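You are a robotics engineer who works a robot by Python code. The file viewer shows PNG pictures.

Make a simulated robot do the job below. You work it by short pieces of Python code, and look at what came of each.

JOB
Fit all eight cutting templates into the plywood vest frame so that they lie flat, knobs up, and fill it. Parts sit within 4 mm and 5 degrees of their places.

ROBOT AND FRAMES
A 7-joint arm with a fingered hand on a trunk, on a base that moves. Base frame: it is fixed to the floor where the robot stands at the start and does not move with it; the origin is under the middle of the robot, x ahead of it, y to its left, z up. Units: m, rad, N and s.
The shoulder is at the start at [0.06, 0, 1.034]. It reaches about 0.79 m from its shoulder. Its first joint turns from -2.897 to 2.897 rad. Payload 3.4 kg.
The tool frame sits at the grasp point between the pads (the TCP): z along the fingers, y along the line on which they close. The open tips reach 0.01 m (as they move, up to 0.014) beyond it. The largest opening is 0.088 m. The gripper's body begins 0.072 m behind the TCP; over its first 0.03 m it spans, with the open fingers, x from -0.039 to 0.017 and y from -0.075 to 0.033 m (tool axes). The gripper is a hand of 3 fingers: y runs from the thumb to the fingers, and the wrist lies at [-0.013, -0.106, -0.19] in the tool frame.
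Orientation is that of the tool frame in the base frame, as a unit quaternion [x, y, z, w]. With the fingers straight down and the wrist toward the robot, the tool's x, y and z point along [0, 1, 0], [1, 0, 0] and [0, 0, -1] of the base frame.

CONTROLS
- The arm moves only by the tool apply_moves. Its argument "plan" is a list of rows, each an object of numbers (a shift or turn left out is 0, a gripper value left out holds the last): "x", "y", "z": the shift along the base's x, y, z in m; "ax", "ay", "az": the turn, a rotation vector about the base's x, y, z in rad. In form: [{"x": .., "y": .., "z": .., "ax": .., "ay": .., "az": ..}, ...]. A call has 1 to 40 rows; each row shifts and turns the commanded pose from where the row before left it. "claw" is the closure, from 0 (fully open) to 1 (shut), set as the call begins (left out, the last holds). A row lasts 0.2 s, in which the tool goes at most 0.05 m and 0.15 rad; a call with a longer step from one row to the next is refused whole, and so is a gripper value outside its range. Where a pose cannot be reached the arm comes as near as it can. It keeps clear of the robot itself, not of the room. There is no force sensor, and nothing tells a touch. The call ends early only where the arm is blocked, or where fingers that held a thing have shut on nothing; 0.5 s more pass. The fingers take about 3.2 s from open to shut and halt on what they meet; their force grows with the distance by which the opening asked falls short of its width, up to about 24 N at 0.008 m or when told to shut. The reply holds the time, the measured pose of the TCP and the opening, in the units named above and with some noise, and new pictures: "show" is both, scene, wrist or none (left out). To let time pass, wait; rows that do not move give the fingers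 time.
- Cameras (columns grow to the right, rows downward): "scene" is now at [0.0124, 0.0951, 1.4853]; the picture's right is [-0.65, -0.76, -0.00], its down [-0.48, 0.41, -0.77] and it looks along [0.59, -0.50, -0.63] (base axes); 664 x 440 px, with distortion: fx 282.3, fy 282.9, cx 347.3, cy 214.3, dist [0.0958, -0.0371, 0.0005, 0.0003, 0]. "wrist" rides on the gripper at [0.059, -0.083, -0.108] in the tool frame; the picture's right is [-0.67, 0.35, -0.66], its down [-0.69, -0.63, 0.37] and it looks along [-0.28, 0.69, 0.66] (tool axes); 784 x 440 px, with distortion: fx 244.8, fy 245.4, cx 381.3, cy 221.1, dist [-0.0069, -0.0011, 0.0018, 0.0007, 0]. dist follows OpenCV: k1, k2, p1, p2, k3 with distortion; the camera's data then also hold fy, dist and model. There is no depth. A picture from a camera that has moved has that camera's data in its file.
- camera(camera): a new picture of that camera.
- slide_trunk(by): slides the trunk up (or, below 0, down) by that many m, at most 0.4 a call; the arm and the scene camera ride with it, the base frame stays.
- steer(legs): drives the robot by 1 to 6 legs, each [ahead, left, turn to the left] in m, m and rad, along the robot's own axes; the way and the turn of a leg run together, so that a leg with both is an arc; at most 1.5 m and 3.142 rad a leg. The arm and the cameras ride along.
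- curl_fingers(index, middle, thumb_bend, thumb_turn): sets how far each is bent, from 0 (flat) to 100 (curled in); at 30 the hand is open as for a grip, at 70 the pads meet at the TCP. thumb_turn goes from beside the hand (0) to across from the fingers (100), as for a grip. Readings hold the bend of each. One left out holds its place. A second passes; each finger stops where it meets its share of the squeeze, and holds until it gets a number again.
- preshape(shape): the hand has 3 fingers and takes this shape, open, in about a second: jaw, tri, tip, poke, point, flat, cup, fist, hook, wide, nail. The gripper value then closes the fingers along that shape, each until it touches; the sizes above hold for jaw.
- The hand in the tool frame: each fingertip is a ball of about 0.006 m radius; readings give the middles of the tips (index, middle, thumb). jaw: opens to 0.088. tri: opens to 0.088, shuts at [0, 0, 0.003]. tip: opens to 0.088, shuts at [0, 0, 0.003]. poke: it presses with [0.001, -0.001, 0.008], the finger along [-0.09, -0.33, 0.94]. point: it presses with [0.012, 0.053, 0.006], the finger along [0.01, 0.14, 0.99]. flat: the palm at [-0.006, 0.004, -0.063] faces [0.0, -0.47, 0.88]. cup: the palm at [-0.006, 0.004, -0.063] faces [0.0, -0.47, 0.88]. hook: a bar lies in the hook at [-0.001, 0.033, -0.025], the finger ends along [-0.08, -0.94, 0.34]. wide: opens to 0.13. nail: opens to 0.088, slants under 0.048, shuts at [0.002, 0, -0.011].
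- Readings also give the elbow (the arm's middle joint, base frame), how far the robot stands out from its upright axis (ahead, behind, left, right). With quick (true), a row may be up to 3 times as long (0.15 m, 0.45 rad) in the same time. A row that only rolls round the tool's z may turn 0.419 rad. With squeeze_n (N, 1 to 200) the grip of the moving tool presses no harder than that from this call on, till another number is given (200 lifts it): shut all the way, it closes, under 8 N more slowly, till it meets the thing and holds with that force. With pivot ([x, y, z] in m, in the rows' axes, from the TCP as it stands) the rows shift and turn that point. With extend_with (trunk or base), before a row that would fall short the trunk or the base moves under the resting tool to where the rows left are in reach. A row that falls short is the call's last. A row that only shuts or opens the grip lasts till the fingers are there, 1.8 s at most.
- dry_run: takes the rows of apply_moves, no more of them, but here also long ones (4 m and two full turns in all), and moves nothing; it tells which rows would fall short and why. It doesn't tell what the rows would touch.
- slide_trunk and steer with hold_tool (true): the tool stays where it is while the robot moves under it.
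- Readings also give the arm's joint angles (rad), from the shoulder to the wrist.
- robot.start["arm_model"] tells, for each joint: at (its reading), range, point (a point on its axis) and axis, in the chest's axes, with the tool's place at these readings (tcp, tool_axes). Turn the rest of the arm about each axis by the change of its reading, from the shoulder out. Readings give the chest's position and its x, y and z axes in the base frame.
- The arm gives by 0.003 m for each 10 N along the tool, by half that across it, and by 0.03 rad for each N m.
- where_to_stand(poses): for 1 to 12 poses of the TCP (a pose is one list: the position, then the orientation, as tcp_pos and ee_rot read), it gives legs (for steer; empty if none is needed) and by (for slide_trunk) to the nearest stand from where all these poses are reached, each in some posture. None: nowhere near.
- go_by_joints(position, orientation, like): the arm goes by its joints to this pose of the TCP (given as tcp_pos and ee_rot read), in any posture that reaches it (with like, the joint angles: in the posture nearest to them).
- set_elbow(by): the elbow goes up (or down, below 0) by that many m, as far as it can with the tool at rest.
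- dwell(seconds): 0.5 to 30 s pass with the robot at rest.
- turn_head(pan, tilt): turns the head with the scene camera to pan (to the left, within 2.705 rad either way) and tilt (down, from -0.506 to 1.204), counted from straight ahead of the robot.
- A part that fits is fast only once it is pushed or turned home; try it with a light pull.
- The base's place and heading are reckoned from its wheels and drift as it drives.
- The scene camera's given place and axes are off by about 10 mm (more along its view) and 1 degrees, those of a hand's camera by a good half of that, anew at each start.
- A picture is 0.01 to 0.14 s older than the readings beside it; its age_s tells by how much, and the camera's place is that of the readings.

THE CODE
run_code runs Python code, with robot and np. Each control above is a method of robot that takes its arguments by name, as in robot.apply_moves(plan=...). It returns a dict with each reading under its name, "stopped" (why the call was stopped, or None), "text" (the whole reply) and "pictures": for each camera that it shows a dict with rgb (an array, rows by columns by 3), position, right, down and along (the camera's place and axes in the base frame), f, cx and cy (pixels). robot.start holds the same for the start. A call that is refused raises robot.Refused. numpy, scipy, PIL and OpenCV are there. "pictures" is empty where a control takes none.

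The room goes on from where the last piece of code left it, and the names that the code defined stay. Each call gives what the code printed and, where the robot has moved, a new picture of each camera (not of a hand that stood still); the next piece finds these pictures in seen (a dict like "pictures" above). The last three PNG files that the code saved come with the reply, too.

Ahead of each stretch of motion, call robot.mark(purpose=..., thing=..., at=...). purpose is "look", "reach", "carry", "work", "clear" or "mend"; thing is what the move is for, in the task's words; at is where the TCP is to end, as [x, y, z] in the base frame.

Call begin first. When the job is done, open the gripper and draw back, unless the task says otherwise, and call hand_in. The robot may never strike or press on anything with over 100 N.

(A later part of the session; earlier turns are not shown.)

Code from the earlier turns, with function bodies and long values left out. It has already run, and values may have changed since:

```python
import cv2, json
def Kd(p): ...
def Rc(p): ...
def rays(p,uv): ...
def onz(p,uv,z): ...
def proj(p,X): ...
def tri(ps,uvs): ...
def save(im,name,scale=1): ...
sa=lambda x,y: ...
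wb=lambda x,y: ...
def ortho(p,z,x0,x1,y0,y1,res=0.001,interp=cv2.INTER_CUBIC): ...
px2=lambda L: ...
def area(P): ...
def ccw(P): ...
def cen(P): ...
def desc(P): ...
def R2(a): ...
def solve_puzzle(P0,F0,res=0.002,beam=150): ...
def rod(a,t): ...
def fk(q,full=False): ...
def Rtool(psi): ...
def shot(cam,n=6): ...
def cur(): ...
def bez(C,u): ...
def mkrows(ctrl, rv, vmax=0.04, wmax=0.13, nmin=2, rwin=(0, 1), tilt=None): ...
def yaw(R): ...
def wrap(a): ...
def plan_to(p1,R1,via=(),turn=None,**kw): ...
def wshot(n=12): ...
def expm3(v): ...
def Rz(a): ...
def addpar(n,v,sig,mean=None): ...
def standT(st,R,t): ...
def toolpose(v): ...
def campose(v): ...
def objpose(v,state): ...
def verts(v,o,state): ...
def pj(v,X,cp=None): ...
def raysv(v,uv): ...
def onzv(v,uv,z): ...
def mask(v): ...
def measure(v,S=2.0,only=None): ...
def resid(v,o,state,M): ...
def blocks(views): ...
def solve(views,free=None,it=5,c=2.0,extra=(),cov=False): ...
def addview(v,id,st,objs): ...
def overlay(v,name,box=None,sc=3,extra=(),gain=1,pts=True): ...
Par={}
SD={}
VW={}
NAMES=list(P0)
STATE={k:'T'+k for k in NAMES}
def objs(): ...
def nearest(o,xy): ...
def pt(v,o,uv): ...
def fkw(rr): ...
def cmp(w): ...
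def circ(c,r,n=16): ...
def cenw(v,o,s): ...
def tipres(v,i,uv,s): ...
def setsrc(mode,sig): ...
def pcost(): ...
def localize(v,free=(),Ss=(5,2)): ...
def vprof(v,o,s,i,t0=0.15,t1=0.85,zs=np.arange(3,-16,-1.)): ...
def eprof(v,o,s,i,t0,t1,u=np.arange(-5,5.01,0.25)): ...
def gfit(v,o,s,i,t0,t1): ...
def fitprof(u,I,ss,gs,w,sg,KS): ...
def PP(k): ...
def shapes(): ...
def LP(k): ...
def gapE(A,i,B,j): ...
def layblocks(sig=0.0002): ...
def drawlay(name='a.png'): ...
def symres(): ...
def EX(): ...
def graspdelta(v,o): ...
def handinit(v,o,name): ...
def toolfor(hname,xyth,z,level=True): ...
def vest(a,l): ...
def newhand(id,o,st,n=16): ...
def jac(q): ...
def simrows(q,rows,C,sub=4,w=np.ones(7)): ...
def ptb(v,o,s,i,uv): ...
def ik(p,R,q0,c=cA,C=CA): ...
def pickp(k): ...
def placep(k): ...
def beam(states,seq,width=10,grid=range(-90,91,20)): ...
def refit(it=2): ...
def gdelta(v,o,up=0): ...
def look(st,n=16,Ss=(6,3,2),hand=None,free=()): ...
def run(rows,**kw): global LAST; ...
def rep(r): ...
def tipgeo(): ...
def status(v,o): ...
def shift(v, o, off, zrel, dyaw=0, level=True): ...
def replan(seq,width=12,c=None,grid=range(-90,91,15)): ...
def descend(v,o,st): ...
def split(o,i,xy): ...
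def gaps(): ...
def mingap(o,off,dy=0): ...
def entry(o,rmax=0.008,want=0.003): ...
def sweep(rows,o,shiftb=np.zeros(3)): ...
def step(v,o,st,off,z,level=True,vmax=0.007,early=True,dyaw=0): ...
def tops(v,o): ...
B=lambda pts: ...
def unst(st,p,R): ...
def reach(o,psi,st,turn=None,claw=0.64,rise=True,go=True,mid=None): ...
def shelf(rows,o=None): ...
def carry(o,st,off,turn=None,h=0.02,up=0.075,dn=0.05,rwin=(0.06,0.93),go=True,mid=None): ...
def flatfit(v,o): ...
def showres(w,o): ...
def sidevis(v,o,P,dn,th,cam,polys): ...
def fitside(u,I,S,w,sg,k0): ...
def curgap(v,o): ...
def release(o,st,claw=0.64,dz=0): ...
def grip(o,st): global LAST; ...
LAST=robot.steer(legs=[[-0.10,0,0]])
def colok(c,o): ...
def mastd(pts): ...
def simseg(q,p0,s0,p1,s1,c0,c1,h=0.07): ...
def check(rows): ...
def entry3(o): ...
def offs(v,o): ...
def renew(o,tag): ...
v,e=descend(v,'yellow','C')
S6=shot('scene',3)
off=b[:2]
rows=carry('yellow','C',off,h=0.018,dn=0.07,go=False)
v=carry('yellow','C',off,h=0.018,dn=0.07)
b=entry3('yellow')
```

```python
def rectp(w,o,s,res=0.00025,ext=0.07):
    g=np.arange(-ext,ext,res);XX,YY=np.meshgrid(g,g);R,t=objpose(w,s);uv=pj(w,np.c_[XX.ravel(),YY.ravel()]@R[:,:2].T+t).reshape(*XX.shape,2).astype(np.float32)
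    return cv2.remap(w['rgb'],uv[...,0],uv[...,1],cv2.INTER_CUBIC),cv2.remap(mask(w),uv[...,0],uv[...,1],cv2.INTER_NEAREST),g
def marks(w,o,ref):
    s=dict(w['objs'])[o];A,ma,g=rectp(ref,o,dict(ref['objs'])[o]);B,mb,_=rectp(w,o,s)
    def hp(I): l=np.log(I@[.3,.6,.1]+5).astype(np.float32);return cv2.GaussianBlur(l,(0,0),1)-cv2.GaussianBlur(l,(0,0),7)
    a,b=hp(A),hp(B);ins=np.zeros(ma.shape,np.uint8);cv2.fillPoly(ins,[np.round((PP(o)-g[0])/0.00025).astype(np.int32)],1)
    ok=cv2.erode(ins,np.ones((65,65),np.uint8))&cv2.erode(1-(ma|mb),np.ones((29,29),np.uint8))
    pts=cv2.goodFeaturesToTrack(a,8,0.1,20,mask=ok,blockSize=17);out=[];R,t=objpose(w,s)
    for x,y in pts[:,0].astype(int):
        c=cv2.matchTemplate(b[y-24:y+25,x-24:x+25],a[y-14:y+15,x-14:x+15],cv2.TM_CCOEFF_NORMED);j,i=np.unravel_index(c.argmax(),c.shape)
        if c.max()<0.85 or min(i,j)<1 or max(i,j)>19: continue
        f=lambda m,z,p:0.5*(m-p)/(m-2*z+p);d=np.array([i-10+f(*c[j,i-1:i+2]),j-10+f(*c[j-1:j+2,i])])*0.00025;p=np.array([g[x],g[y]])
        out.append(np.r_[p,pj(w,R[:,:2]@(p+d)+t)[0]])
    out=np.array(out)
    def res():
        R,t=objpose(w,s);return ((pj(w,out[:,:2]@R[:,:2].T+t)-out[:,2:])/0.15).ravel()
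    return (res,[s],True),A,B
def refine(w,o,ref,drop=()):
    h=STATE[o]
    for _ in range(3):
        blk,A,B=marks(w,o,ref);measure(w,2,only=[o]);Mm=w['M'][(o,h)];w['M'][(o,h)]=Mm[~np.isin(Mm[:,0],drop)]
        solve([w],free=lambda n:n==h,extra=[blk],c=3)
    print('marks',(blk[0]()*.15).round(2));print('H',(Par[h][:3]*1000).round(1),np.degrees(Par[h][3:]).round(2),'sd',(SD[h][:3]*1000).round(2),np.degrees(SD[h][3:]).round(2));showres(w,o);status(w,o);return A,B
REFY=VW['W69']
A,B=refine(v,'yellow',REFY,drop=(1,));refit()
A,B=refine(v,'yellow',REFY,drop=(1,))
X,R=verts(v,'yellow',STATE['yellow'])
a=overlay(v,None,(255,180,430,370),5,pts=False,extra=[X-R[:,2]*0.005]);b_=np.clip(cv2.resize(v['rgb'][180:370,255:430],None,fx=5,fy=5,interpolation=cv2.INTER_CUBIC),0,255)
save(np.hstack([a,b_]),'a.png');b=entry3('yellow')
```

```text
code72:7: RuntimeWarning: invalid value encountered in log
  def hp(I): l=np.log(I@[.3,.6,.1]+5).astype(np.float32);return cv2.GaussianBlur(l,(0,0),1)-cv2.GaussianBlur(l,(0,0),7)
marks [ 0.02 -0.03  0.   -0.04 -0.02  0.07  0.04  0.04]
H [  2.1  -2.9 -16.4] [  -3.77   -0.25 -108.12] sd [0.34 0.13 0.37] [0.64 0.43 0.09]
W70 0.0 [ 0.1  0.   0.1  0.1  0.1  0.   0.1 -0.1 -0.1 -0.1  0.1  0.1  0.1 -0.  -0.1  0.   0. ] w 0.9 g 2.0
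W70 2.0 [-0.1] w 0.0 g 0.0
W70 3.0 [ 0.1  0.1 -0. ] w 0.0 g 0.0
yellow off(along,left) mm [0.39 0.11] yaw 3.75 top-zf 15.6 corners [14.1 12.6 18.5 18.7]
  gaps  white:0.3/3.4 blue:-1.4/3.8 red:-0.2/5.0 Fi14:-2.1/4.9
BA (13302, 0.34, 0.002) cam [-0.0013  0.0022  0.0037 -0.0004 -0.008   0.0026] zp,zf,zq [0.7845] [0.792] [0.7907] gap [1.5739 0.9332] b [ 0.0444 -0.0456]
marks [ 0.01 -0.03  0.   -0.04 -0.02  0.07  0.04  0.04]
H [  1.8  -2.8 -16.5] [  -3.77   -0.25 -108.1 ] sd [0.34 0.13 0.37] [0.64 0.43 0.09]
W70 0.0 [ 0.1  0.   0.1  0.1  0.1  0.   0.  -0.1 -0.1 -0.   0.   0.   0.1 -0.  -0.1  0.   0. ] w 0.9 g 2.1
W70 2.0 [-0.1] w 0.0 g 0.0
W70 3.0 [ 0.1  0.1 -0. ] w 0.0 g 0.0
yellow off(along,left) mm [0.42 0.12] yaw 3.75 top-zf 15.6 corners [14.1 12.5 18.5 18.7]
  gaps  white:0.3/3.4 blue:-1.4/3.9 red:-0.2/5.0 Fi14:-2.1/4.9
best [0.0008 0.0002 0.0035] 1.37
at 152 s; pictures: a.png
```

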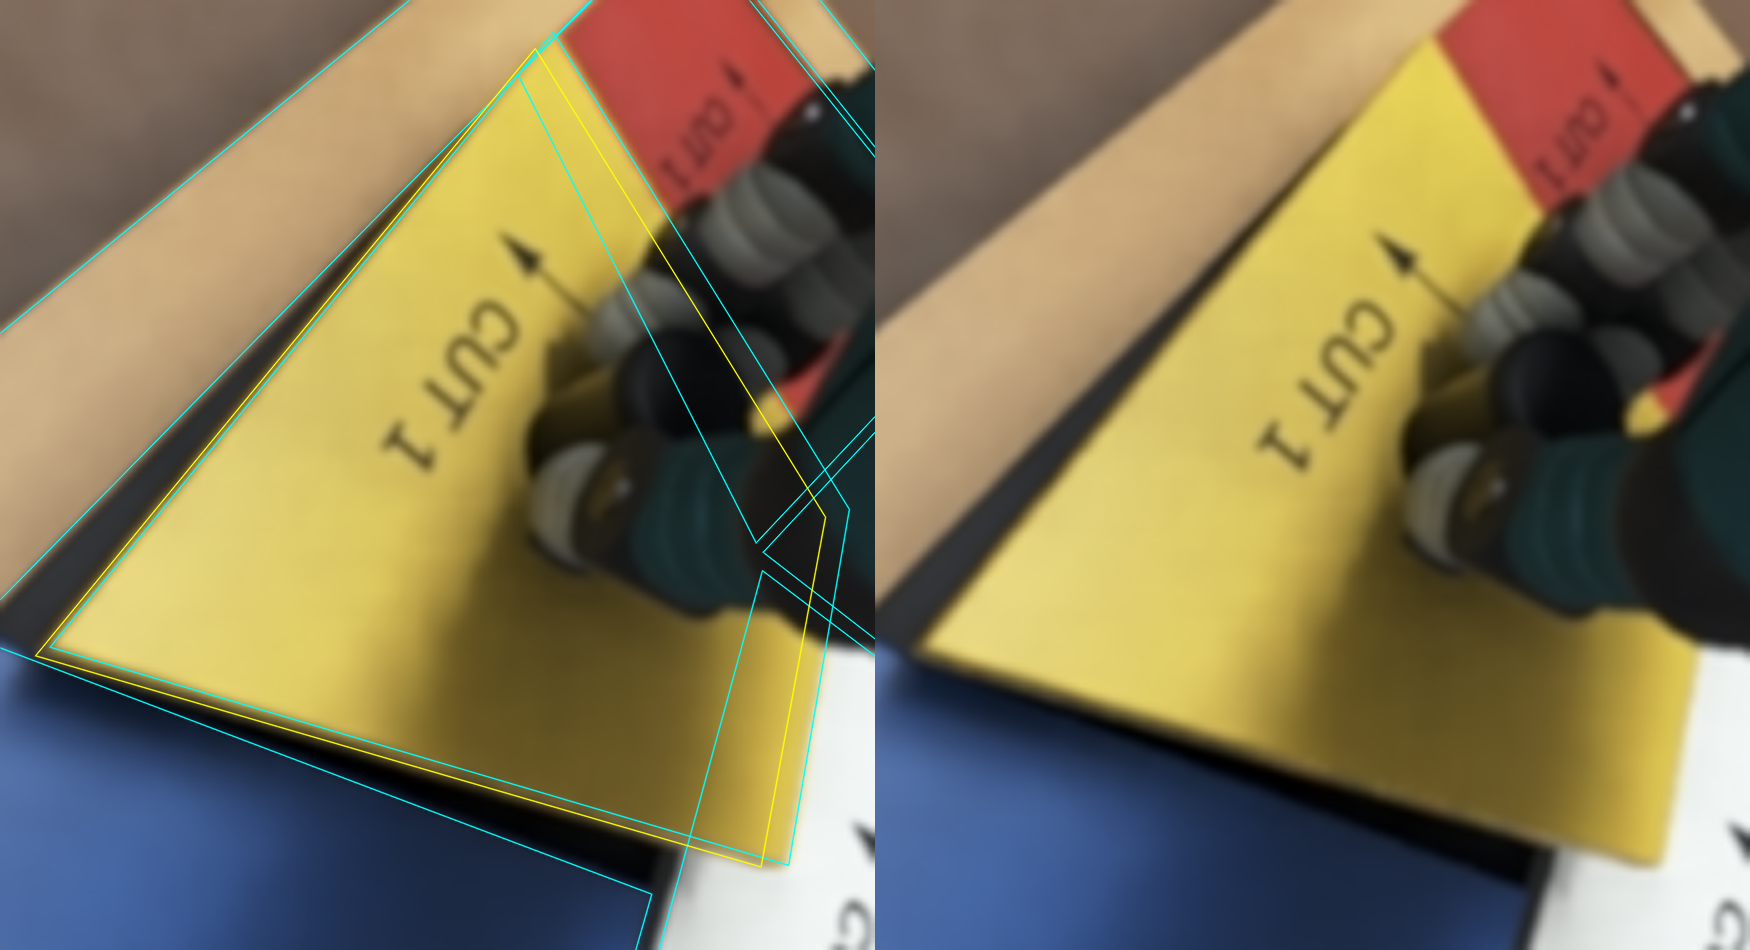

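```python
import io,contextlib
def step2(v,o,off,z,dyaw=0,level=True):
    h0=Par[STATE[o]].copy();d,w=shift(v,o,off,z,level=level,dyaw=dyaw);print('move',(d*1000).round(1),np.degrees(w).round(2))
    assert np.linalg.norm(d)<0.03 and np.linalg.norm(w)<0.25
    run(mkrows([[0,0,0],[d[0],d[1],d[2]*0.3],d],w,vmax=0.007,wmax=0.05,nmin=3,rwin=(0,0.8)));tipgeo()
    v=look('C',hand=o);Par[STATE[o]][:]=h0;refine(v,o,REFY,drop=(1,));return v
off=(0.0008,0.0002)
v=step2(v,'yellow',off,0.0075,dyaw=0.002)
```

```text
move [ 1.4 -0.1 -7.9] [ 0.63  3.69 -3.63]
{'clock': 152.8, 'tcp_pos': [0.4625, -0.1832, 0.8171], 'grip_width': 0.0094, 'bend': [62.0, 64.0, 67.0, 100.0], 'fingertips': [[0.0045, 0.0131, 0.0037], [-0.0095, 0.0114, 0.0036], [-0.0009, -0.0104, 0.0027]], 'joint angles': [-0.499, 0.574, -0.36, 2.224, 1.288, 0.876, -2.522], 'chest position': [0.0958, -0.1779, 1.0763]}
tips centre [-1.3  2.1] R 12.5 angles [ 62. 131. -88.]
W71 (224, 0.45, 0.004) n [ 0.2 -0.7 -0.3  1.3 -0.2 -0.8] H [  0.3  -2.3 -14.4] [  -1.78    1.73 -108.52]
marks [-0.01 -0.04  0.   -0.04 -0.01  0.07  0.05  0.04]
H [  1.5  -2.7 -16.2] [  -3.78   -0.05 -108.2 ] sd [0.32 0.11 0.34] [0.62 0.42 0.08]
W71 0.0 [-0.1  0.   0.  -0.   0.   0.1  0.1  0.1 -0.1 -0.1  0.   0.   0.   0.  -0.1 -0.   0.1] w 0.9 g 4.1
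W71 2.0 [-0.] w 0.0 g 0.0
W71 3.0 [0.1 0.  0. ] w 0.0 g 0.0
yellow off(along,left) mm [ 0.82 -0.  ] yaw 0.17 top-zf 8.4 corners [7.9 8.7 8.7 8.3]
  gaps  white:1.7/1.9 blue:1.5/1.3 red:1.6/1.6 Fi14:1.6/1.8
at 153 s; pictures: scene, wrist
```

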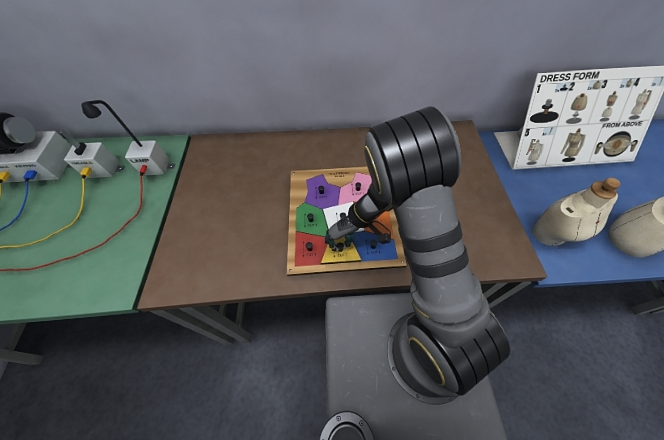

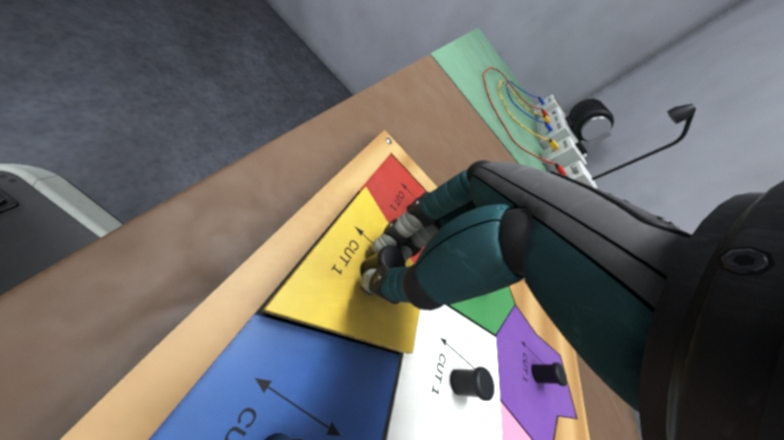

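```python
v=step2(v,'yellow',(0.0008,0.0001),-0.0012,dyaw=0.003,level=False)
overlay(v,'a.png',(180,110,600,440),3,pts=False)
```

```text
move [ 0.   0.1 -9.6] [-0.    0.    0.01]
{'clock': 153.7, 'tcp_pos': [0.4632, -0.1841, 0.8076], 'grip_width': 0.0094, 'bend': [62.0, 64.0, 67.0, 100.0], 'fingertips': [[0.0045, 0.0131, 0.0037], [-0.0095, 0.0114, 0.0036], [-0.0009, -0.0104, 0.0027]], 'joint angles': [-0.487, 0.606, -0.347, 2.215, 1.312, 0.871, -2.552], 'chest position': [0.0958, -0.1779, 1.0763]}
tips centre [-1.3  2.1] R 12.5 angles [ 62. 131. -88.]
W72 (232, 0.43, 0.004) n [ 0.1 -0.   0.3  1.1  0.4 -0.9] H [  1.6  -2.9 -16.1] [  -3.78    0.36 -108.29]
marks [ 0.02 -0.1  -0.02 -0.06  0.    0.15  0.05  0.11]
H [  2.4  -3.2 -17.1] [  -4.8    -0.57 -108.13] sd [0.33 0.13 0.37] [0.63 0.32 0.08]
W72 0.0 [ 0.1  0.1  0.1  0.   0.1  0.   0.   0.1 -0.   0.   0.  -0.  -0.1 -0.  -0.1  0.   0.1] w 0.8 g 3.2
W72 2.0 [-0.1] w 0.0 g 0.3
W72 3.0 [ 0.2  0.  -0.1] w 0.0 g 0.9
yellow off(along,left) mm [1.2  0.49] yaw 0.23 top-zf -1.4 corners [-2.  -2.2 -0.4 -0.5]
  gaps  white:1.2/1.5 blue:1.8/1.7 red:0.9/1.1 Fi14:1.9/2.2
at 154 s; pictures: scene, wrist, a.png
```

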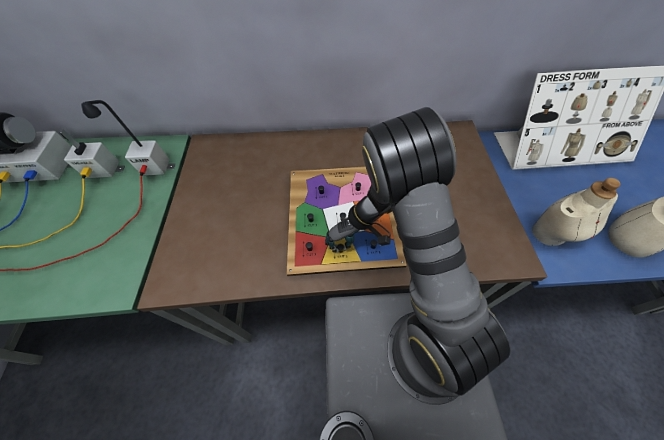

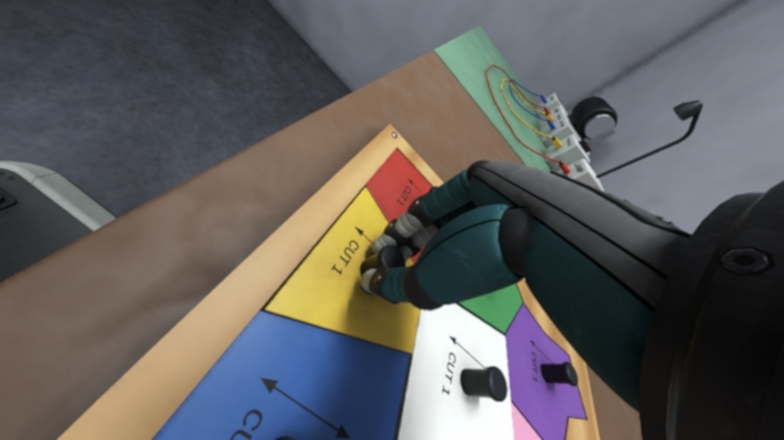

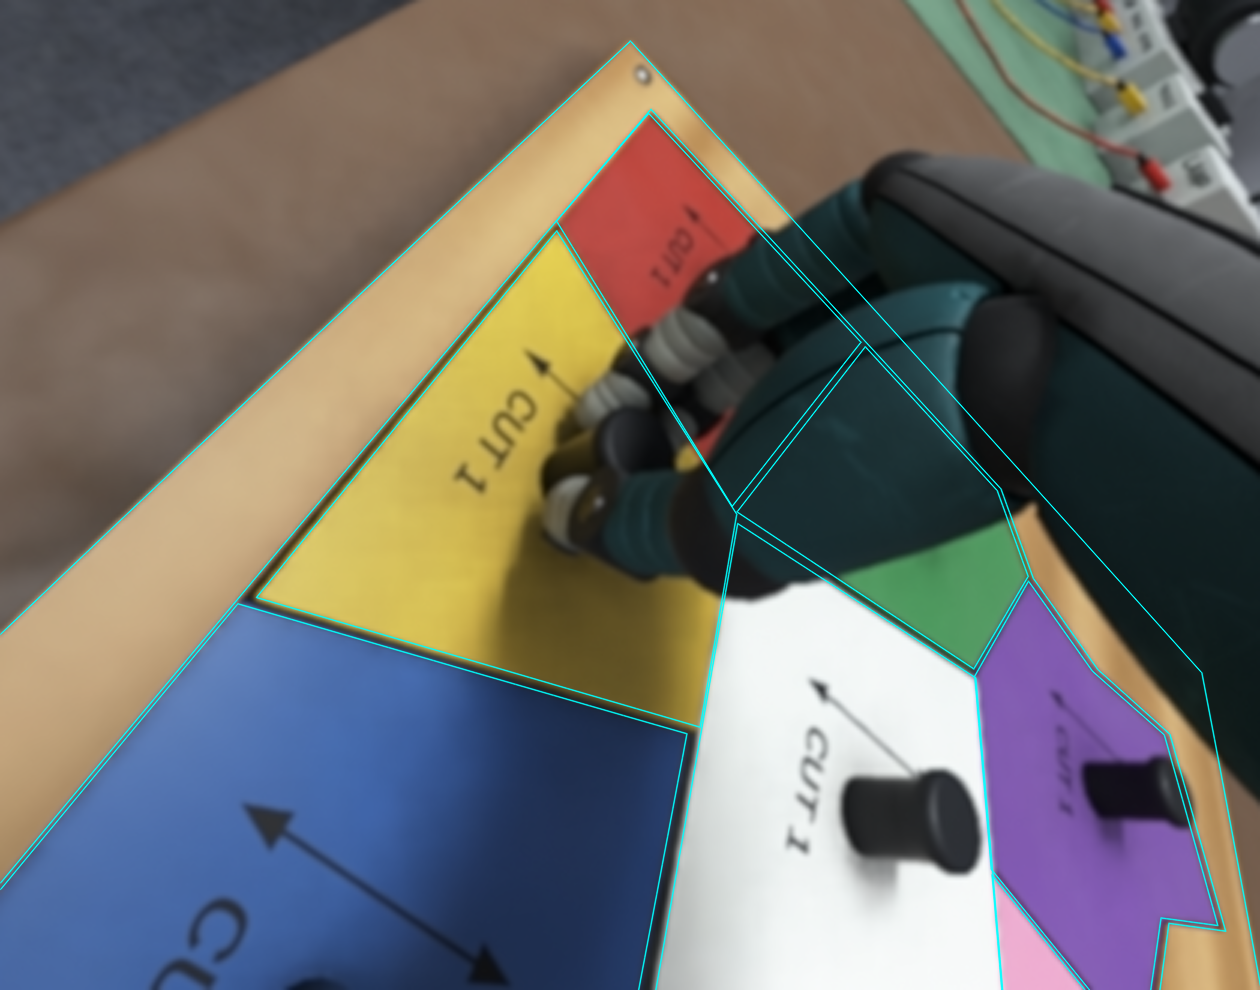

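```python
v=release('yellow','C',dz=-0.0002)
assert LAST['grip_width']>0.025
p0=cur()[0];p1=np.array([0.50,-0.42,0.96])
rows=plan_to(p1,Rtool(np.radians(50)),via=[p0+[0,0,0.07],p0+[0,0,0.14]],vmax=0.042,rwin=(0.1,1))
assert check(rows)&shelf(rows)
robot.mark(purpose='clear',thing='vest frame',at=p1.tolist())
run(rows,claw=0.0)
v=look('C',n=24);S7=shot('scene',4);addview(S7,'S7','C',objs());print(localize(S7,Ss=(3,2)));refit()
keep=dict(STATE)
for o in NAMES:
    s=Par[STATE[o]];addpar('X'+o+'end',[s[0],s[1],Par['zq'][0],0,0,s[2]],np.r_[.01,.01,.01,.1,.1,.1]);STATE[o]='X'+o+'end'
U=[]
for w in(v,S7):
    u=dict(w);u['objs']=objs();u['M']={(a,STATE.get(a,'F')):M for (a,s),M in w['M'].items()};U.append(u)
print(solve(U,free=lambda n:n.endswith('end')))
for o in NAMES: status(v,o)
STATE.update(keep)
print('flat model');
for o in NAMES: print(o,(offs(v,o)*1000).round(1),np.degrees(wrap(Par[STATE[o]][2]-Par['L'+o][2])).round(1))
save(S7['rgb'][155:285,275:420],'a.png',7);save(v['rgb'][0:360,80:520],'b.png',3)
```

```text
{'clock': 155.1, 'tcp_pos': [0.4627, -0.1851, 0.8072], 'grip_width': 0.032, 'bend': [55.0, 55.0, 56.0, 100.0], 'fingertips': [[0.0052, 0.0227, 0.0035], [-0.0091, 0.0219, 0.0022], [-0.001, -0.0217, 0.0022]], 'joint angles': [-0.485, 0.609, -0.346, 2.213, 1.314, 0.871, -2.553], 'chest position': [0.0958, -0.1779, 1.0763]}
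W73 (252, 0.6, 0.0) n [-0.2 -0.  -0.2  0.3 -0.9 -2. ]
BA (13977, 0.35, 0.002) cam [-0.0013  0.0022  0.0038 -0.0007 -0.0085  0.0027] zp,zf,zq [0.7845] [0.792] [0.7907] gap [1.5589 0.9324] b [ 0.058  -0.0634]
yellow off(along,left) mm [1.65 0.18] yaw 0.64 top-zf -1.3 corners [-1.3 -1.3 -1.3 -1.3]
  gaps  white:0.6/1.2 blue:0.9/1.6 red:0.8/1.7 Fi14:2.0/3.1
11 rows; max dq 0.13 margin [2.32 1.45 1.9  0.3  1.55 0.66 0.45] end [-0.15  0.55 -0.66  1.7   1.    1.35 -2.19] mast 0.199 every row is in reach
clear of shelf 0.078
{'clock': 158.0, 'tcp_pos': [0.4999, -0.4197, 0.9604], 'grip_width': 0.0822, 'bend': [32.0, 30.0, 34.0, 98.0], 'fingertips': [[0.006, 0.0468, 0.003], [-0.0092, 0.0494, 0.0028], [-0.0001, -0.0496, 0.0011]], 'joint angles': [-0.143, 0.545, -0.648, 1.703, 0.991, 1.339, -2.183], 'chest position': [0.0961, -0.1777, 1.0764]}
W74 (335, 0.26, 0.003) n [ 0.2  0.  -0.2  0.3 -0.2 -0.6]
(220, 0.32, 0.0)
BA (14532, 0.34, 0.002) cam [-0.0013  0.0022  0.0038 -0.0007 -0.0085  0.0027] zp,zf,zq [0.7845] [0.792] [0.7907] gap [1.578  0.9325] b [ 0.0516 -0.0574]
(304, 0.19, 0.0)
yellow off(along,left) mm [ 1.8  -0.29] yaw 0.72 top-zf -1.2 corners [-1.6 -0.8 -1.1 -1.4]
  gaps  Fi14:2.1/3.3
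white off(along,left) mm [ 1.32 -0.33] yaw 0.1 top-zf -1.6 corners [-1.6 -1.7 -1.8 -1.7 -1.6 -1.4]
  gaps 
orange off(along,left) mm [ 0.47 -0.07] yaw 0.18 top-zf -1.5 corners [-1.8 -1.5 -0.8 -1.2 -2. ]
  gaps  Fi12:0.6/0.6 Fi13:0.8/0.8
blue off(along,left) mm [-0.71  0.13] yaw 0.07 top-zf -2.0 corners [-1.3 -1.4 -2.5 -2.6 -1.8]
  gaps  Fi14:0.3/0.3 Fi13:1.0/1.0
red off(along,left) mm [-1.3   0.81] yaw -0.33 top-zf -2.0 corners [-1.2 -1.8 -2.6 -2.6]
  gaps  Fi0:0.4/-0.1 Fi14:0.0/-0.7
pink off(along,left) mm [0.15 0.11] yaw 0.15 top-zf -1.7 corners [-2.1 -1.9 -1.8 -1.4 -1.4 -1.5 -1.7 -2. ]
  gaps  Fi8:0.5/0.7 Fi7:0.6/0.9 Fi11:0.9/0.9 Fi10:1.0/1.0 Fi9:0.8/1.0
green off(along,left) mm [0.41 1.06] yaw 0.17 top-zf -1.5 corners [-1.7 -1.7 -1.3 -1.2 -1.3]
  gaps  Fi1:-0.2/-0.1 Fi0:-0.1/-0.1
purple off(along,left) mm [0.08 0.07] yaw 0.07 top-zf -1.4 corners [-1.6 -1.4 -1.3 -1.3 -1.3 -1.5 -1.6 -1.7]
  gaps  Fi3:0.9/0.9 Fi2:0.9/0.9 Fi6:1.1/1.1 Fi5:1.0/1.1 Fi4:0.7/0.7
flat model
yellow [1.7 0.1] 0.6
white [ 1.3 -0.5] 0.3
orange [ 0.3 -0.5] 0.1
blue [-0.5 -0.4] 0.1
red [-0.7  0.5] 0.0
pink [-0.2 -0.1] 0.1
green [0.  0.5] 0.1
purple [-0.8 -0.2] 0.3
at 158 s; pictures: scene, wrist, a.png, b.png
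```

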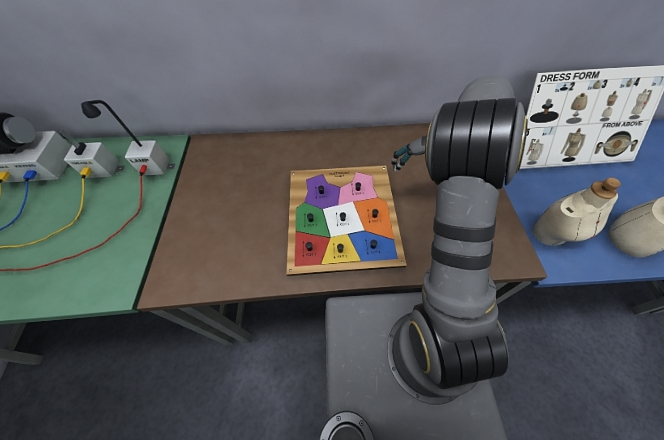

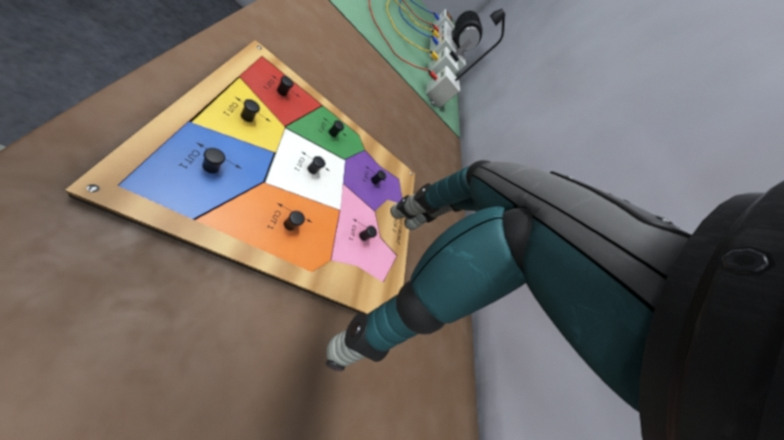

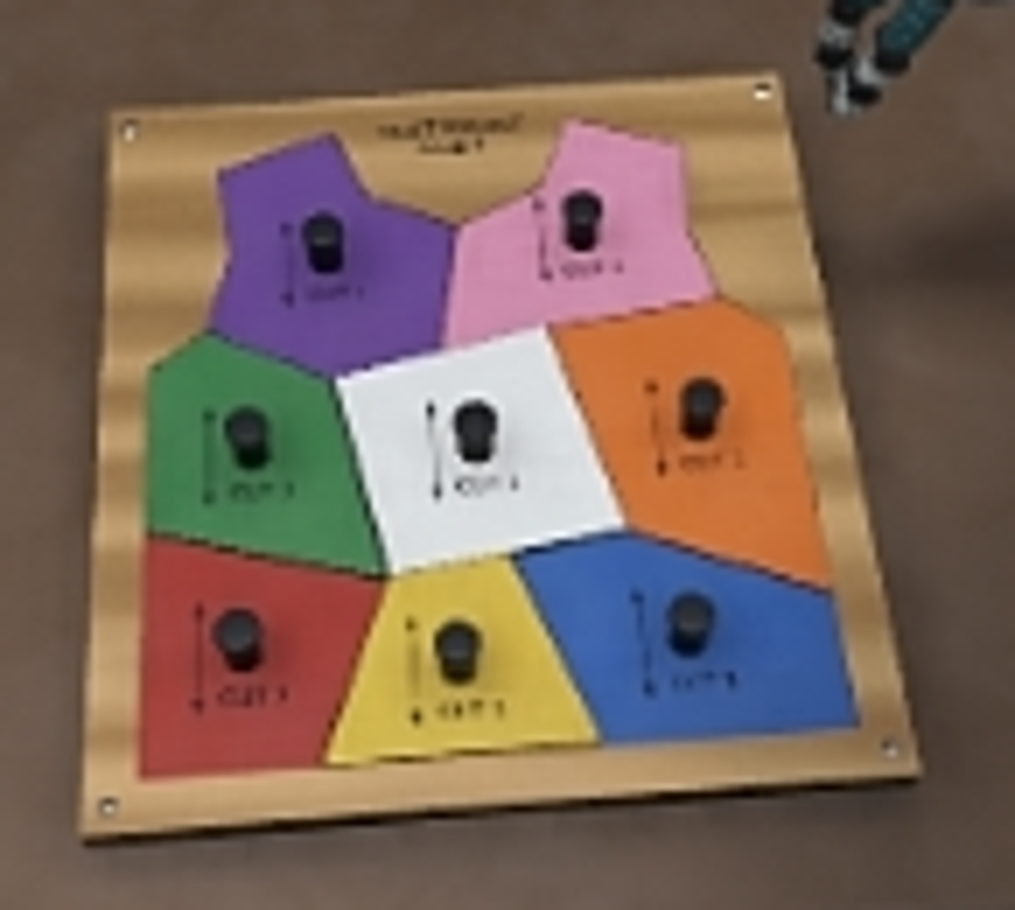

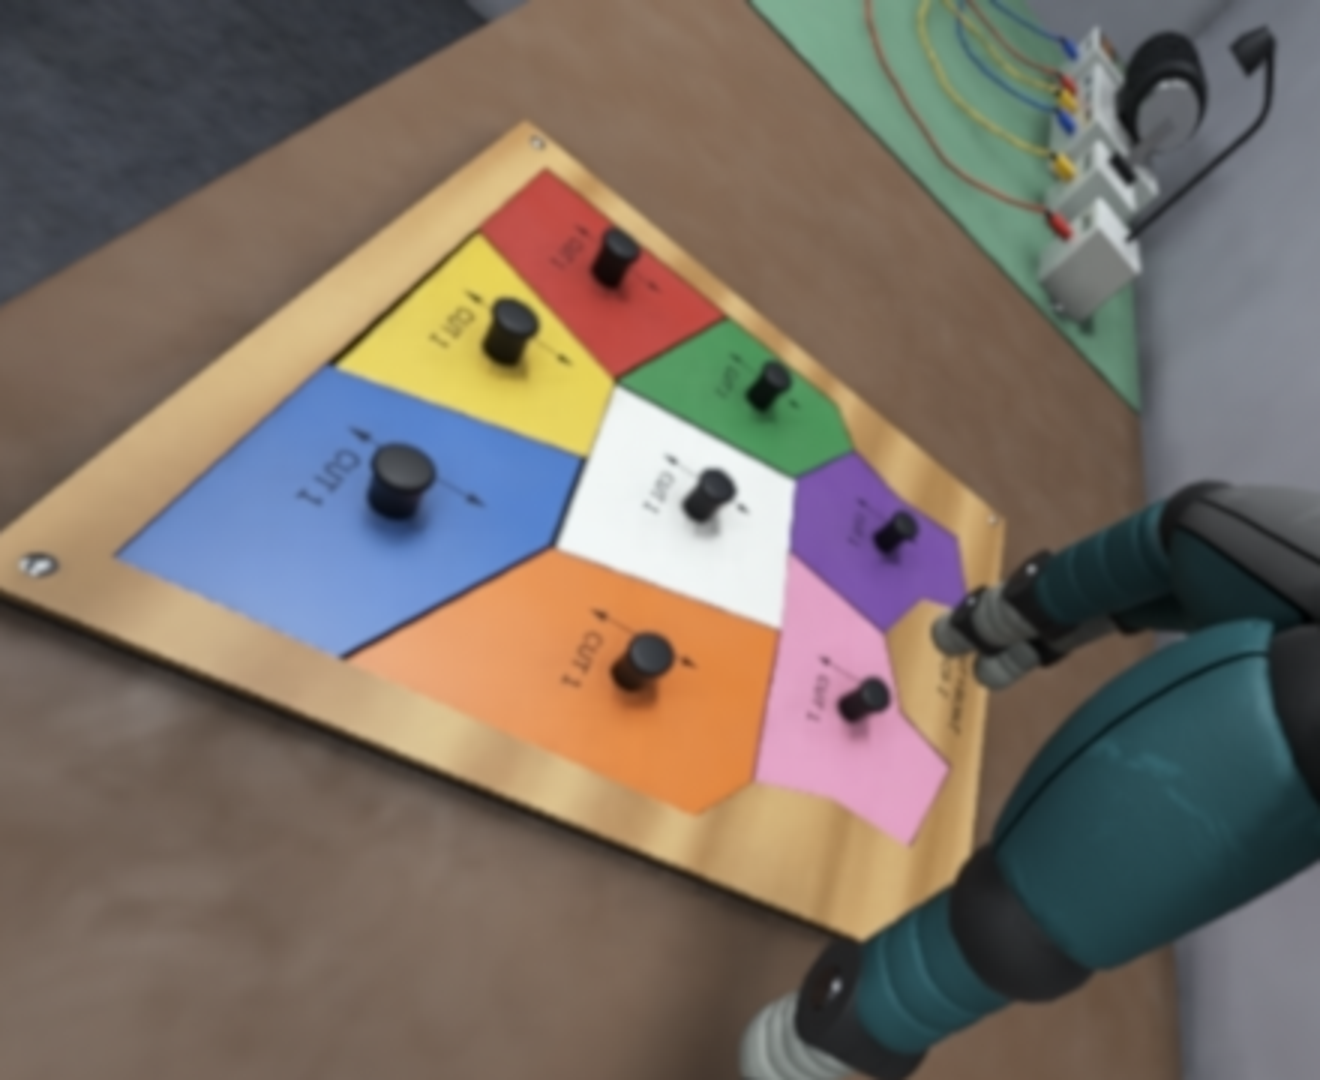

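Request:
hand_in()

```text
Handed in.
```

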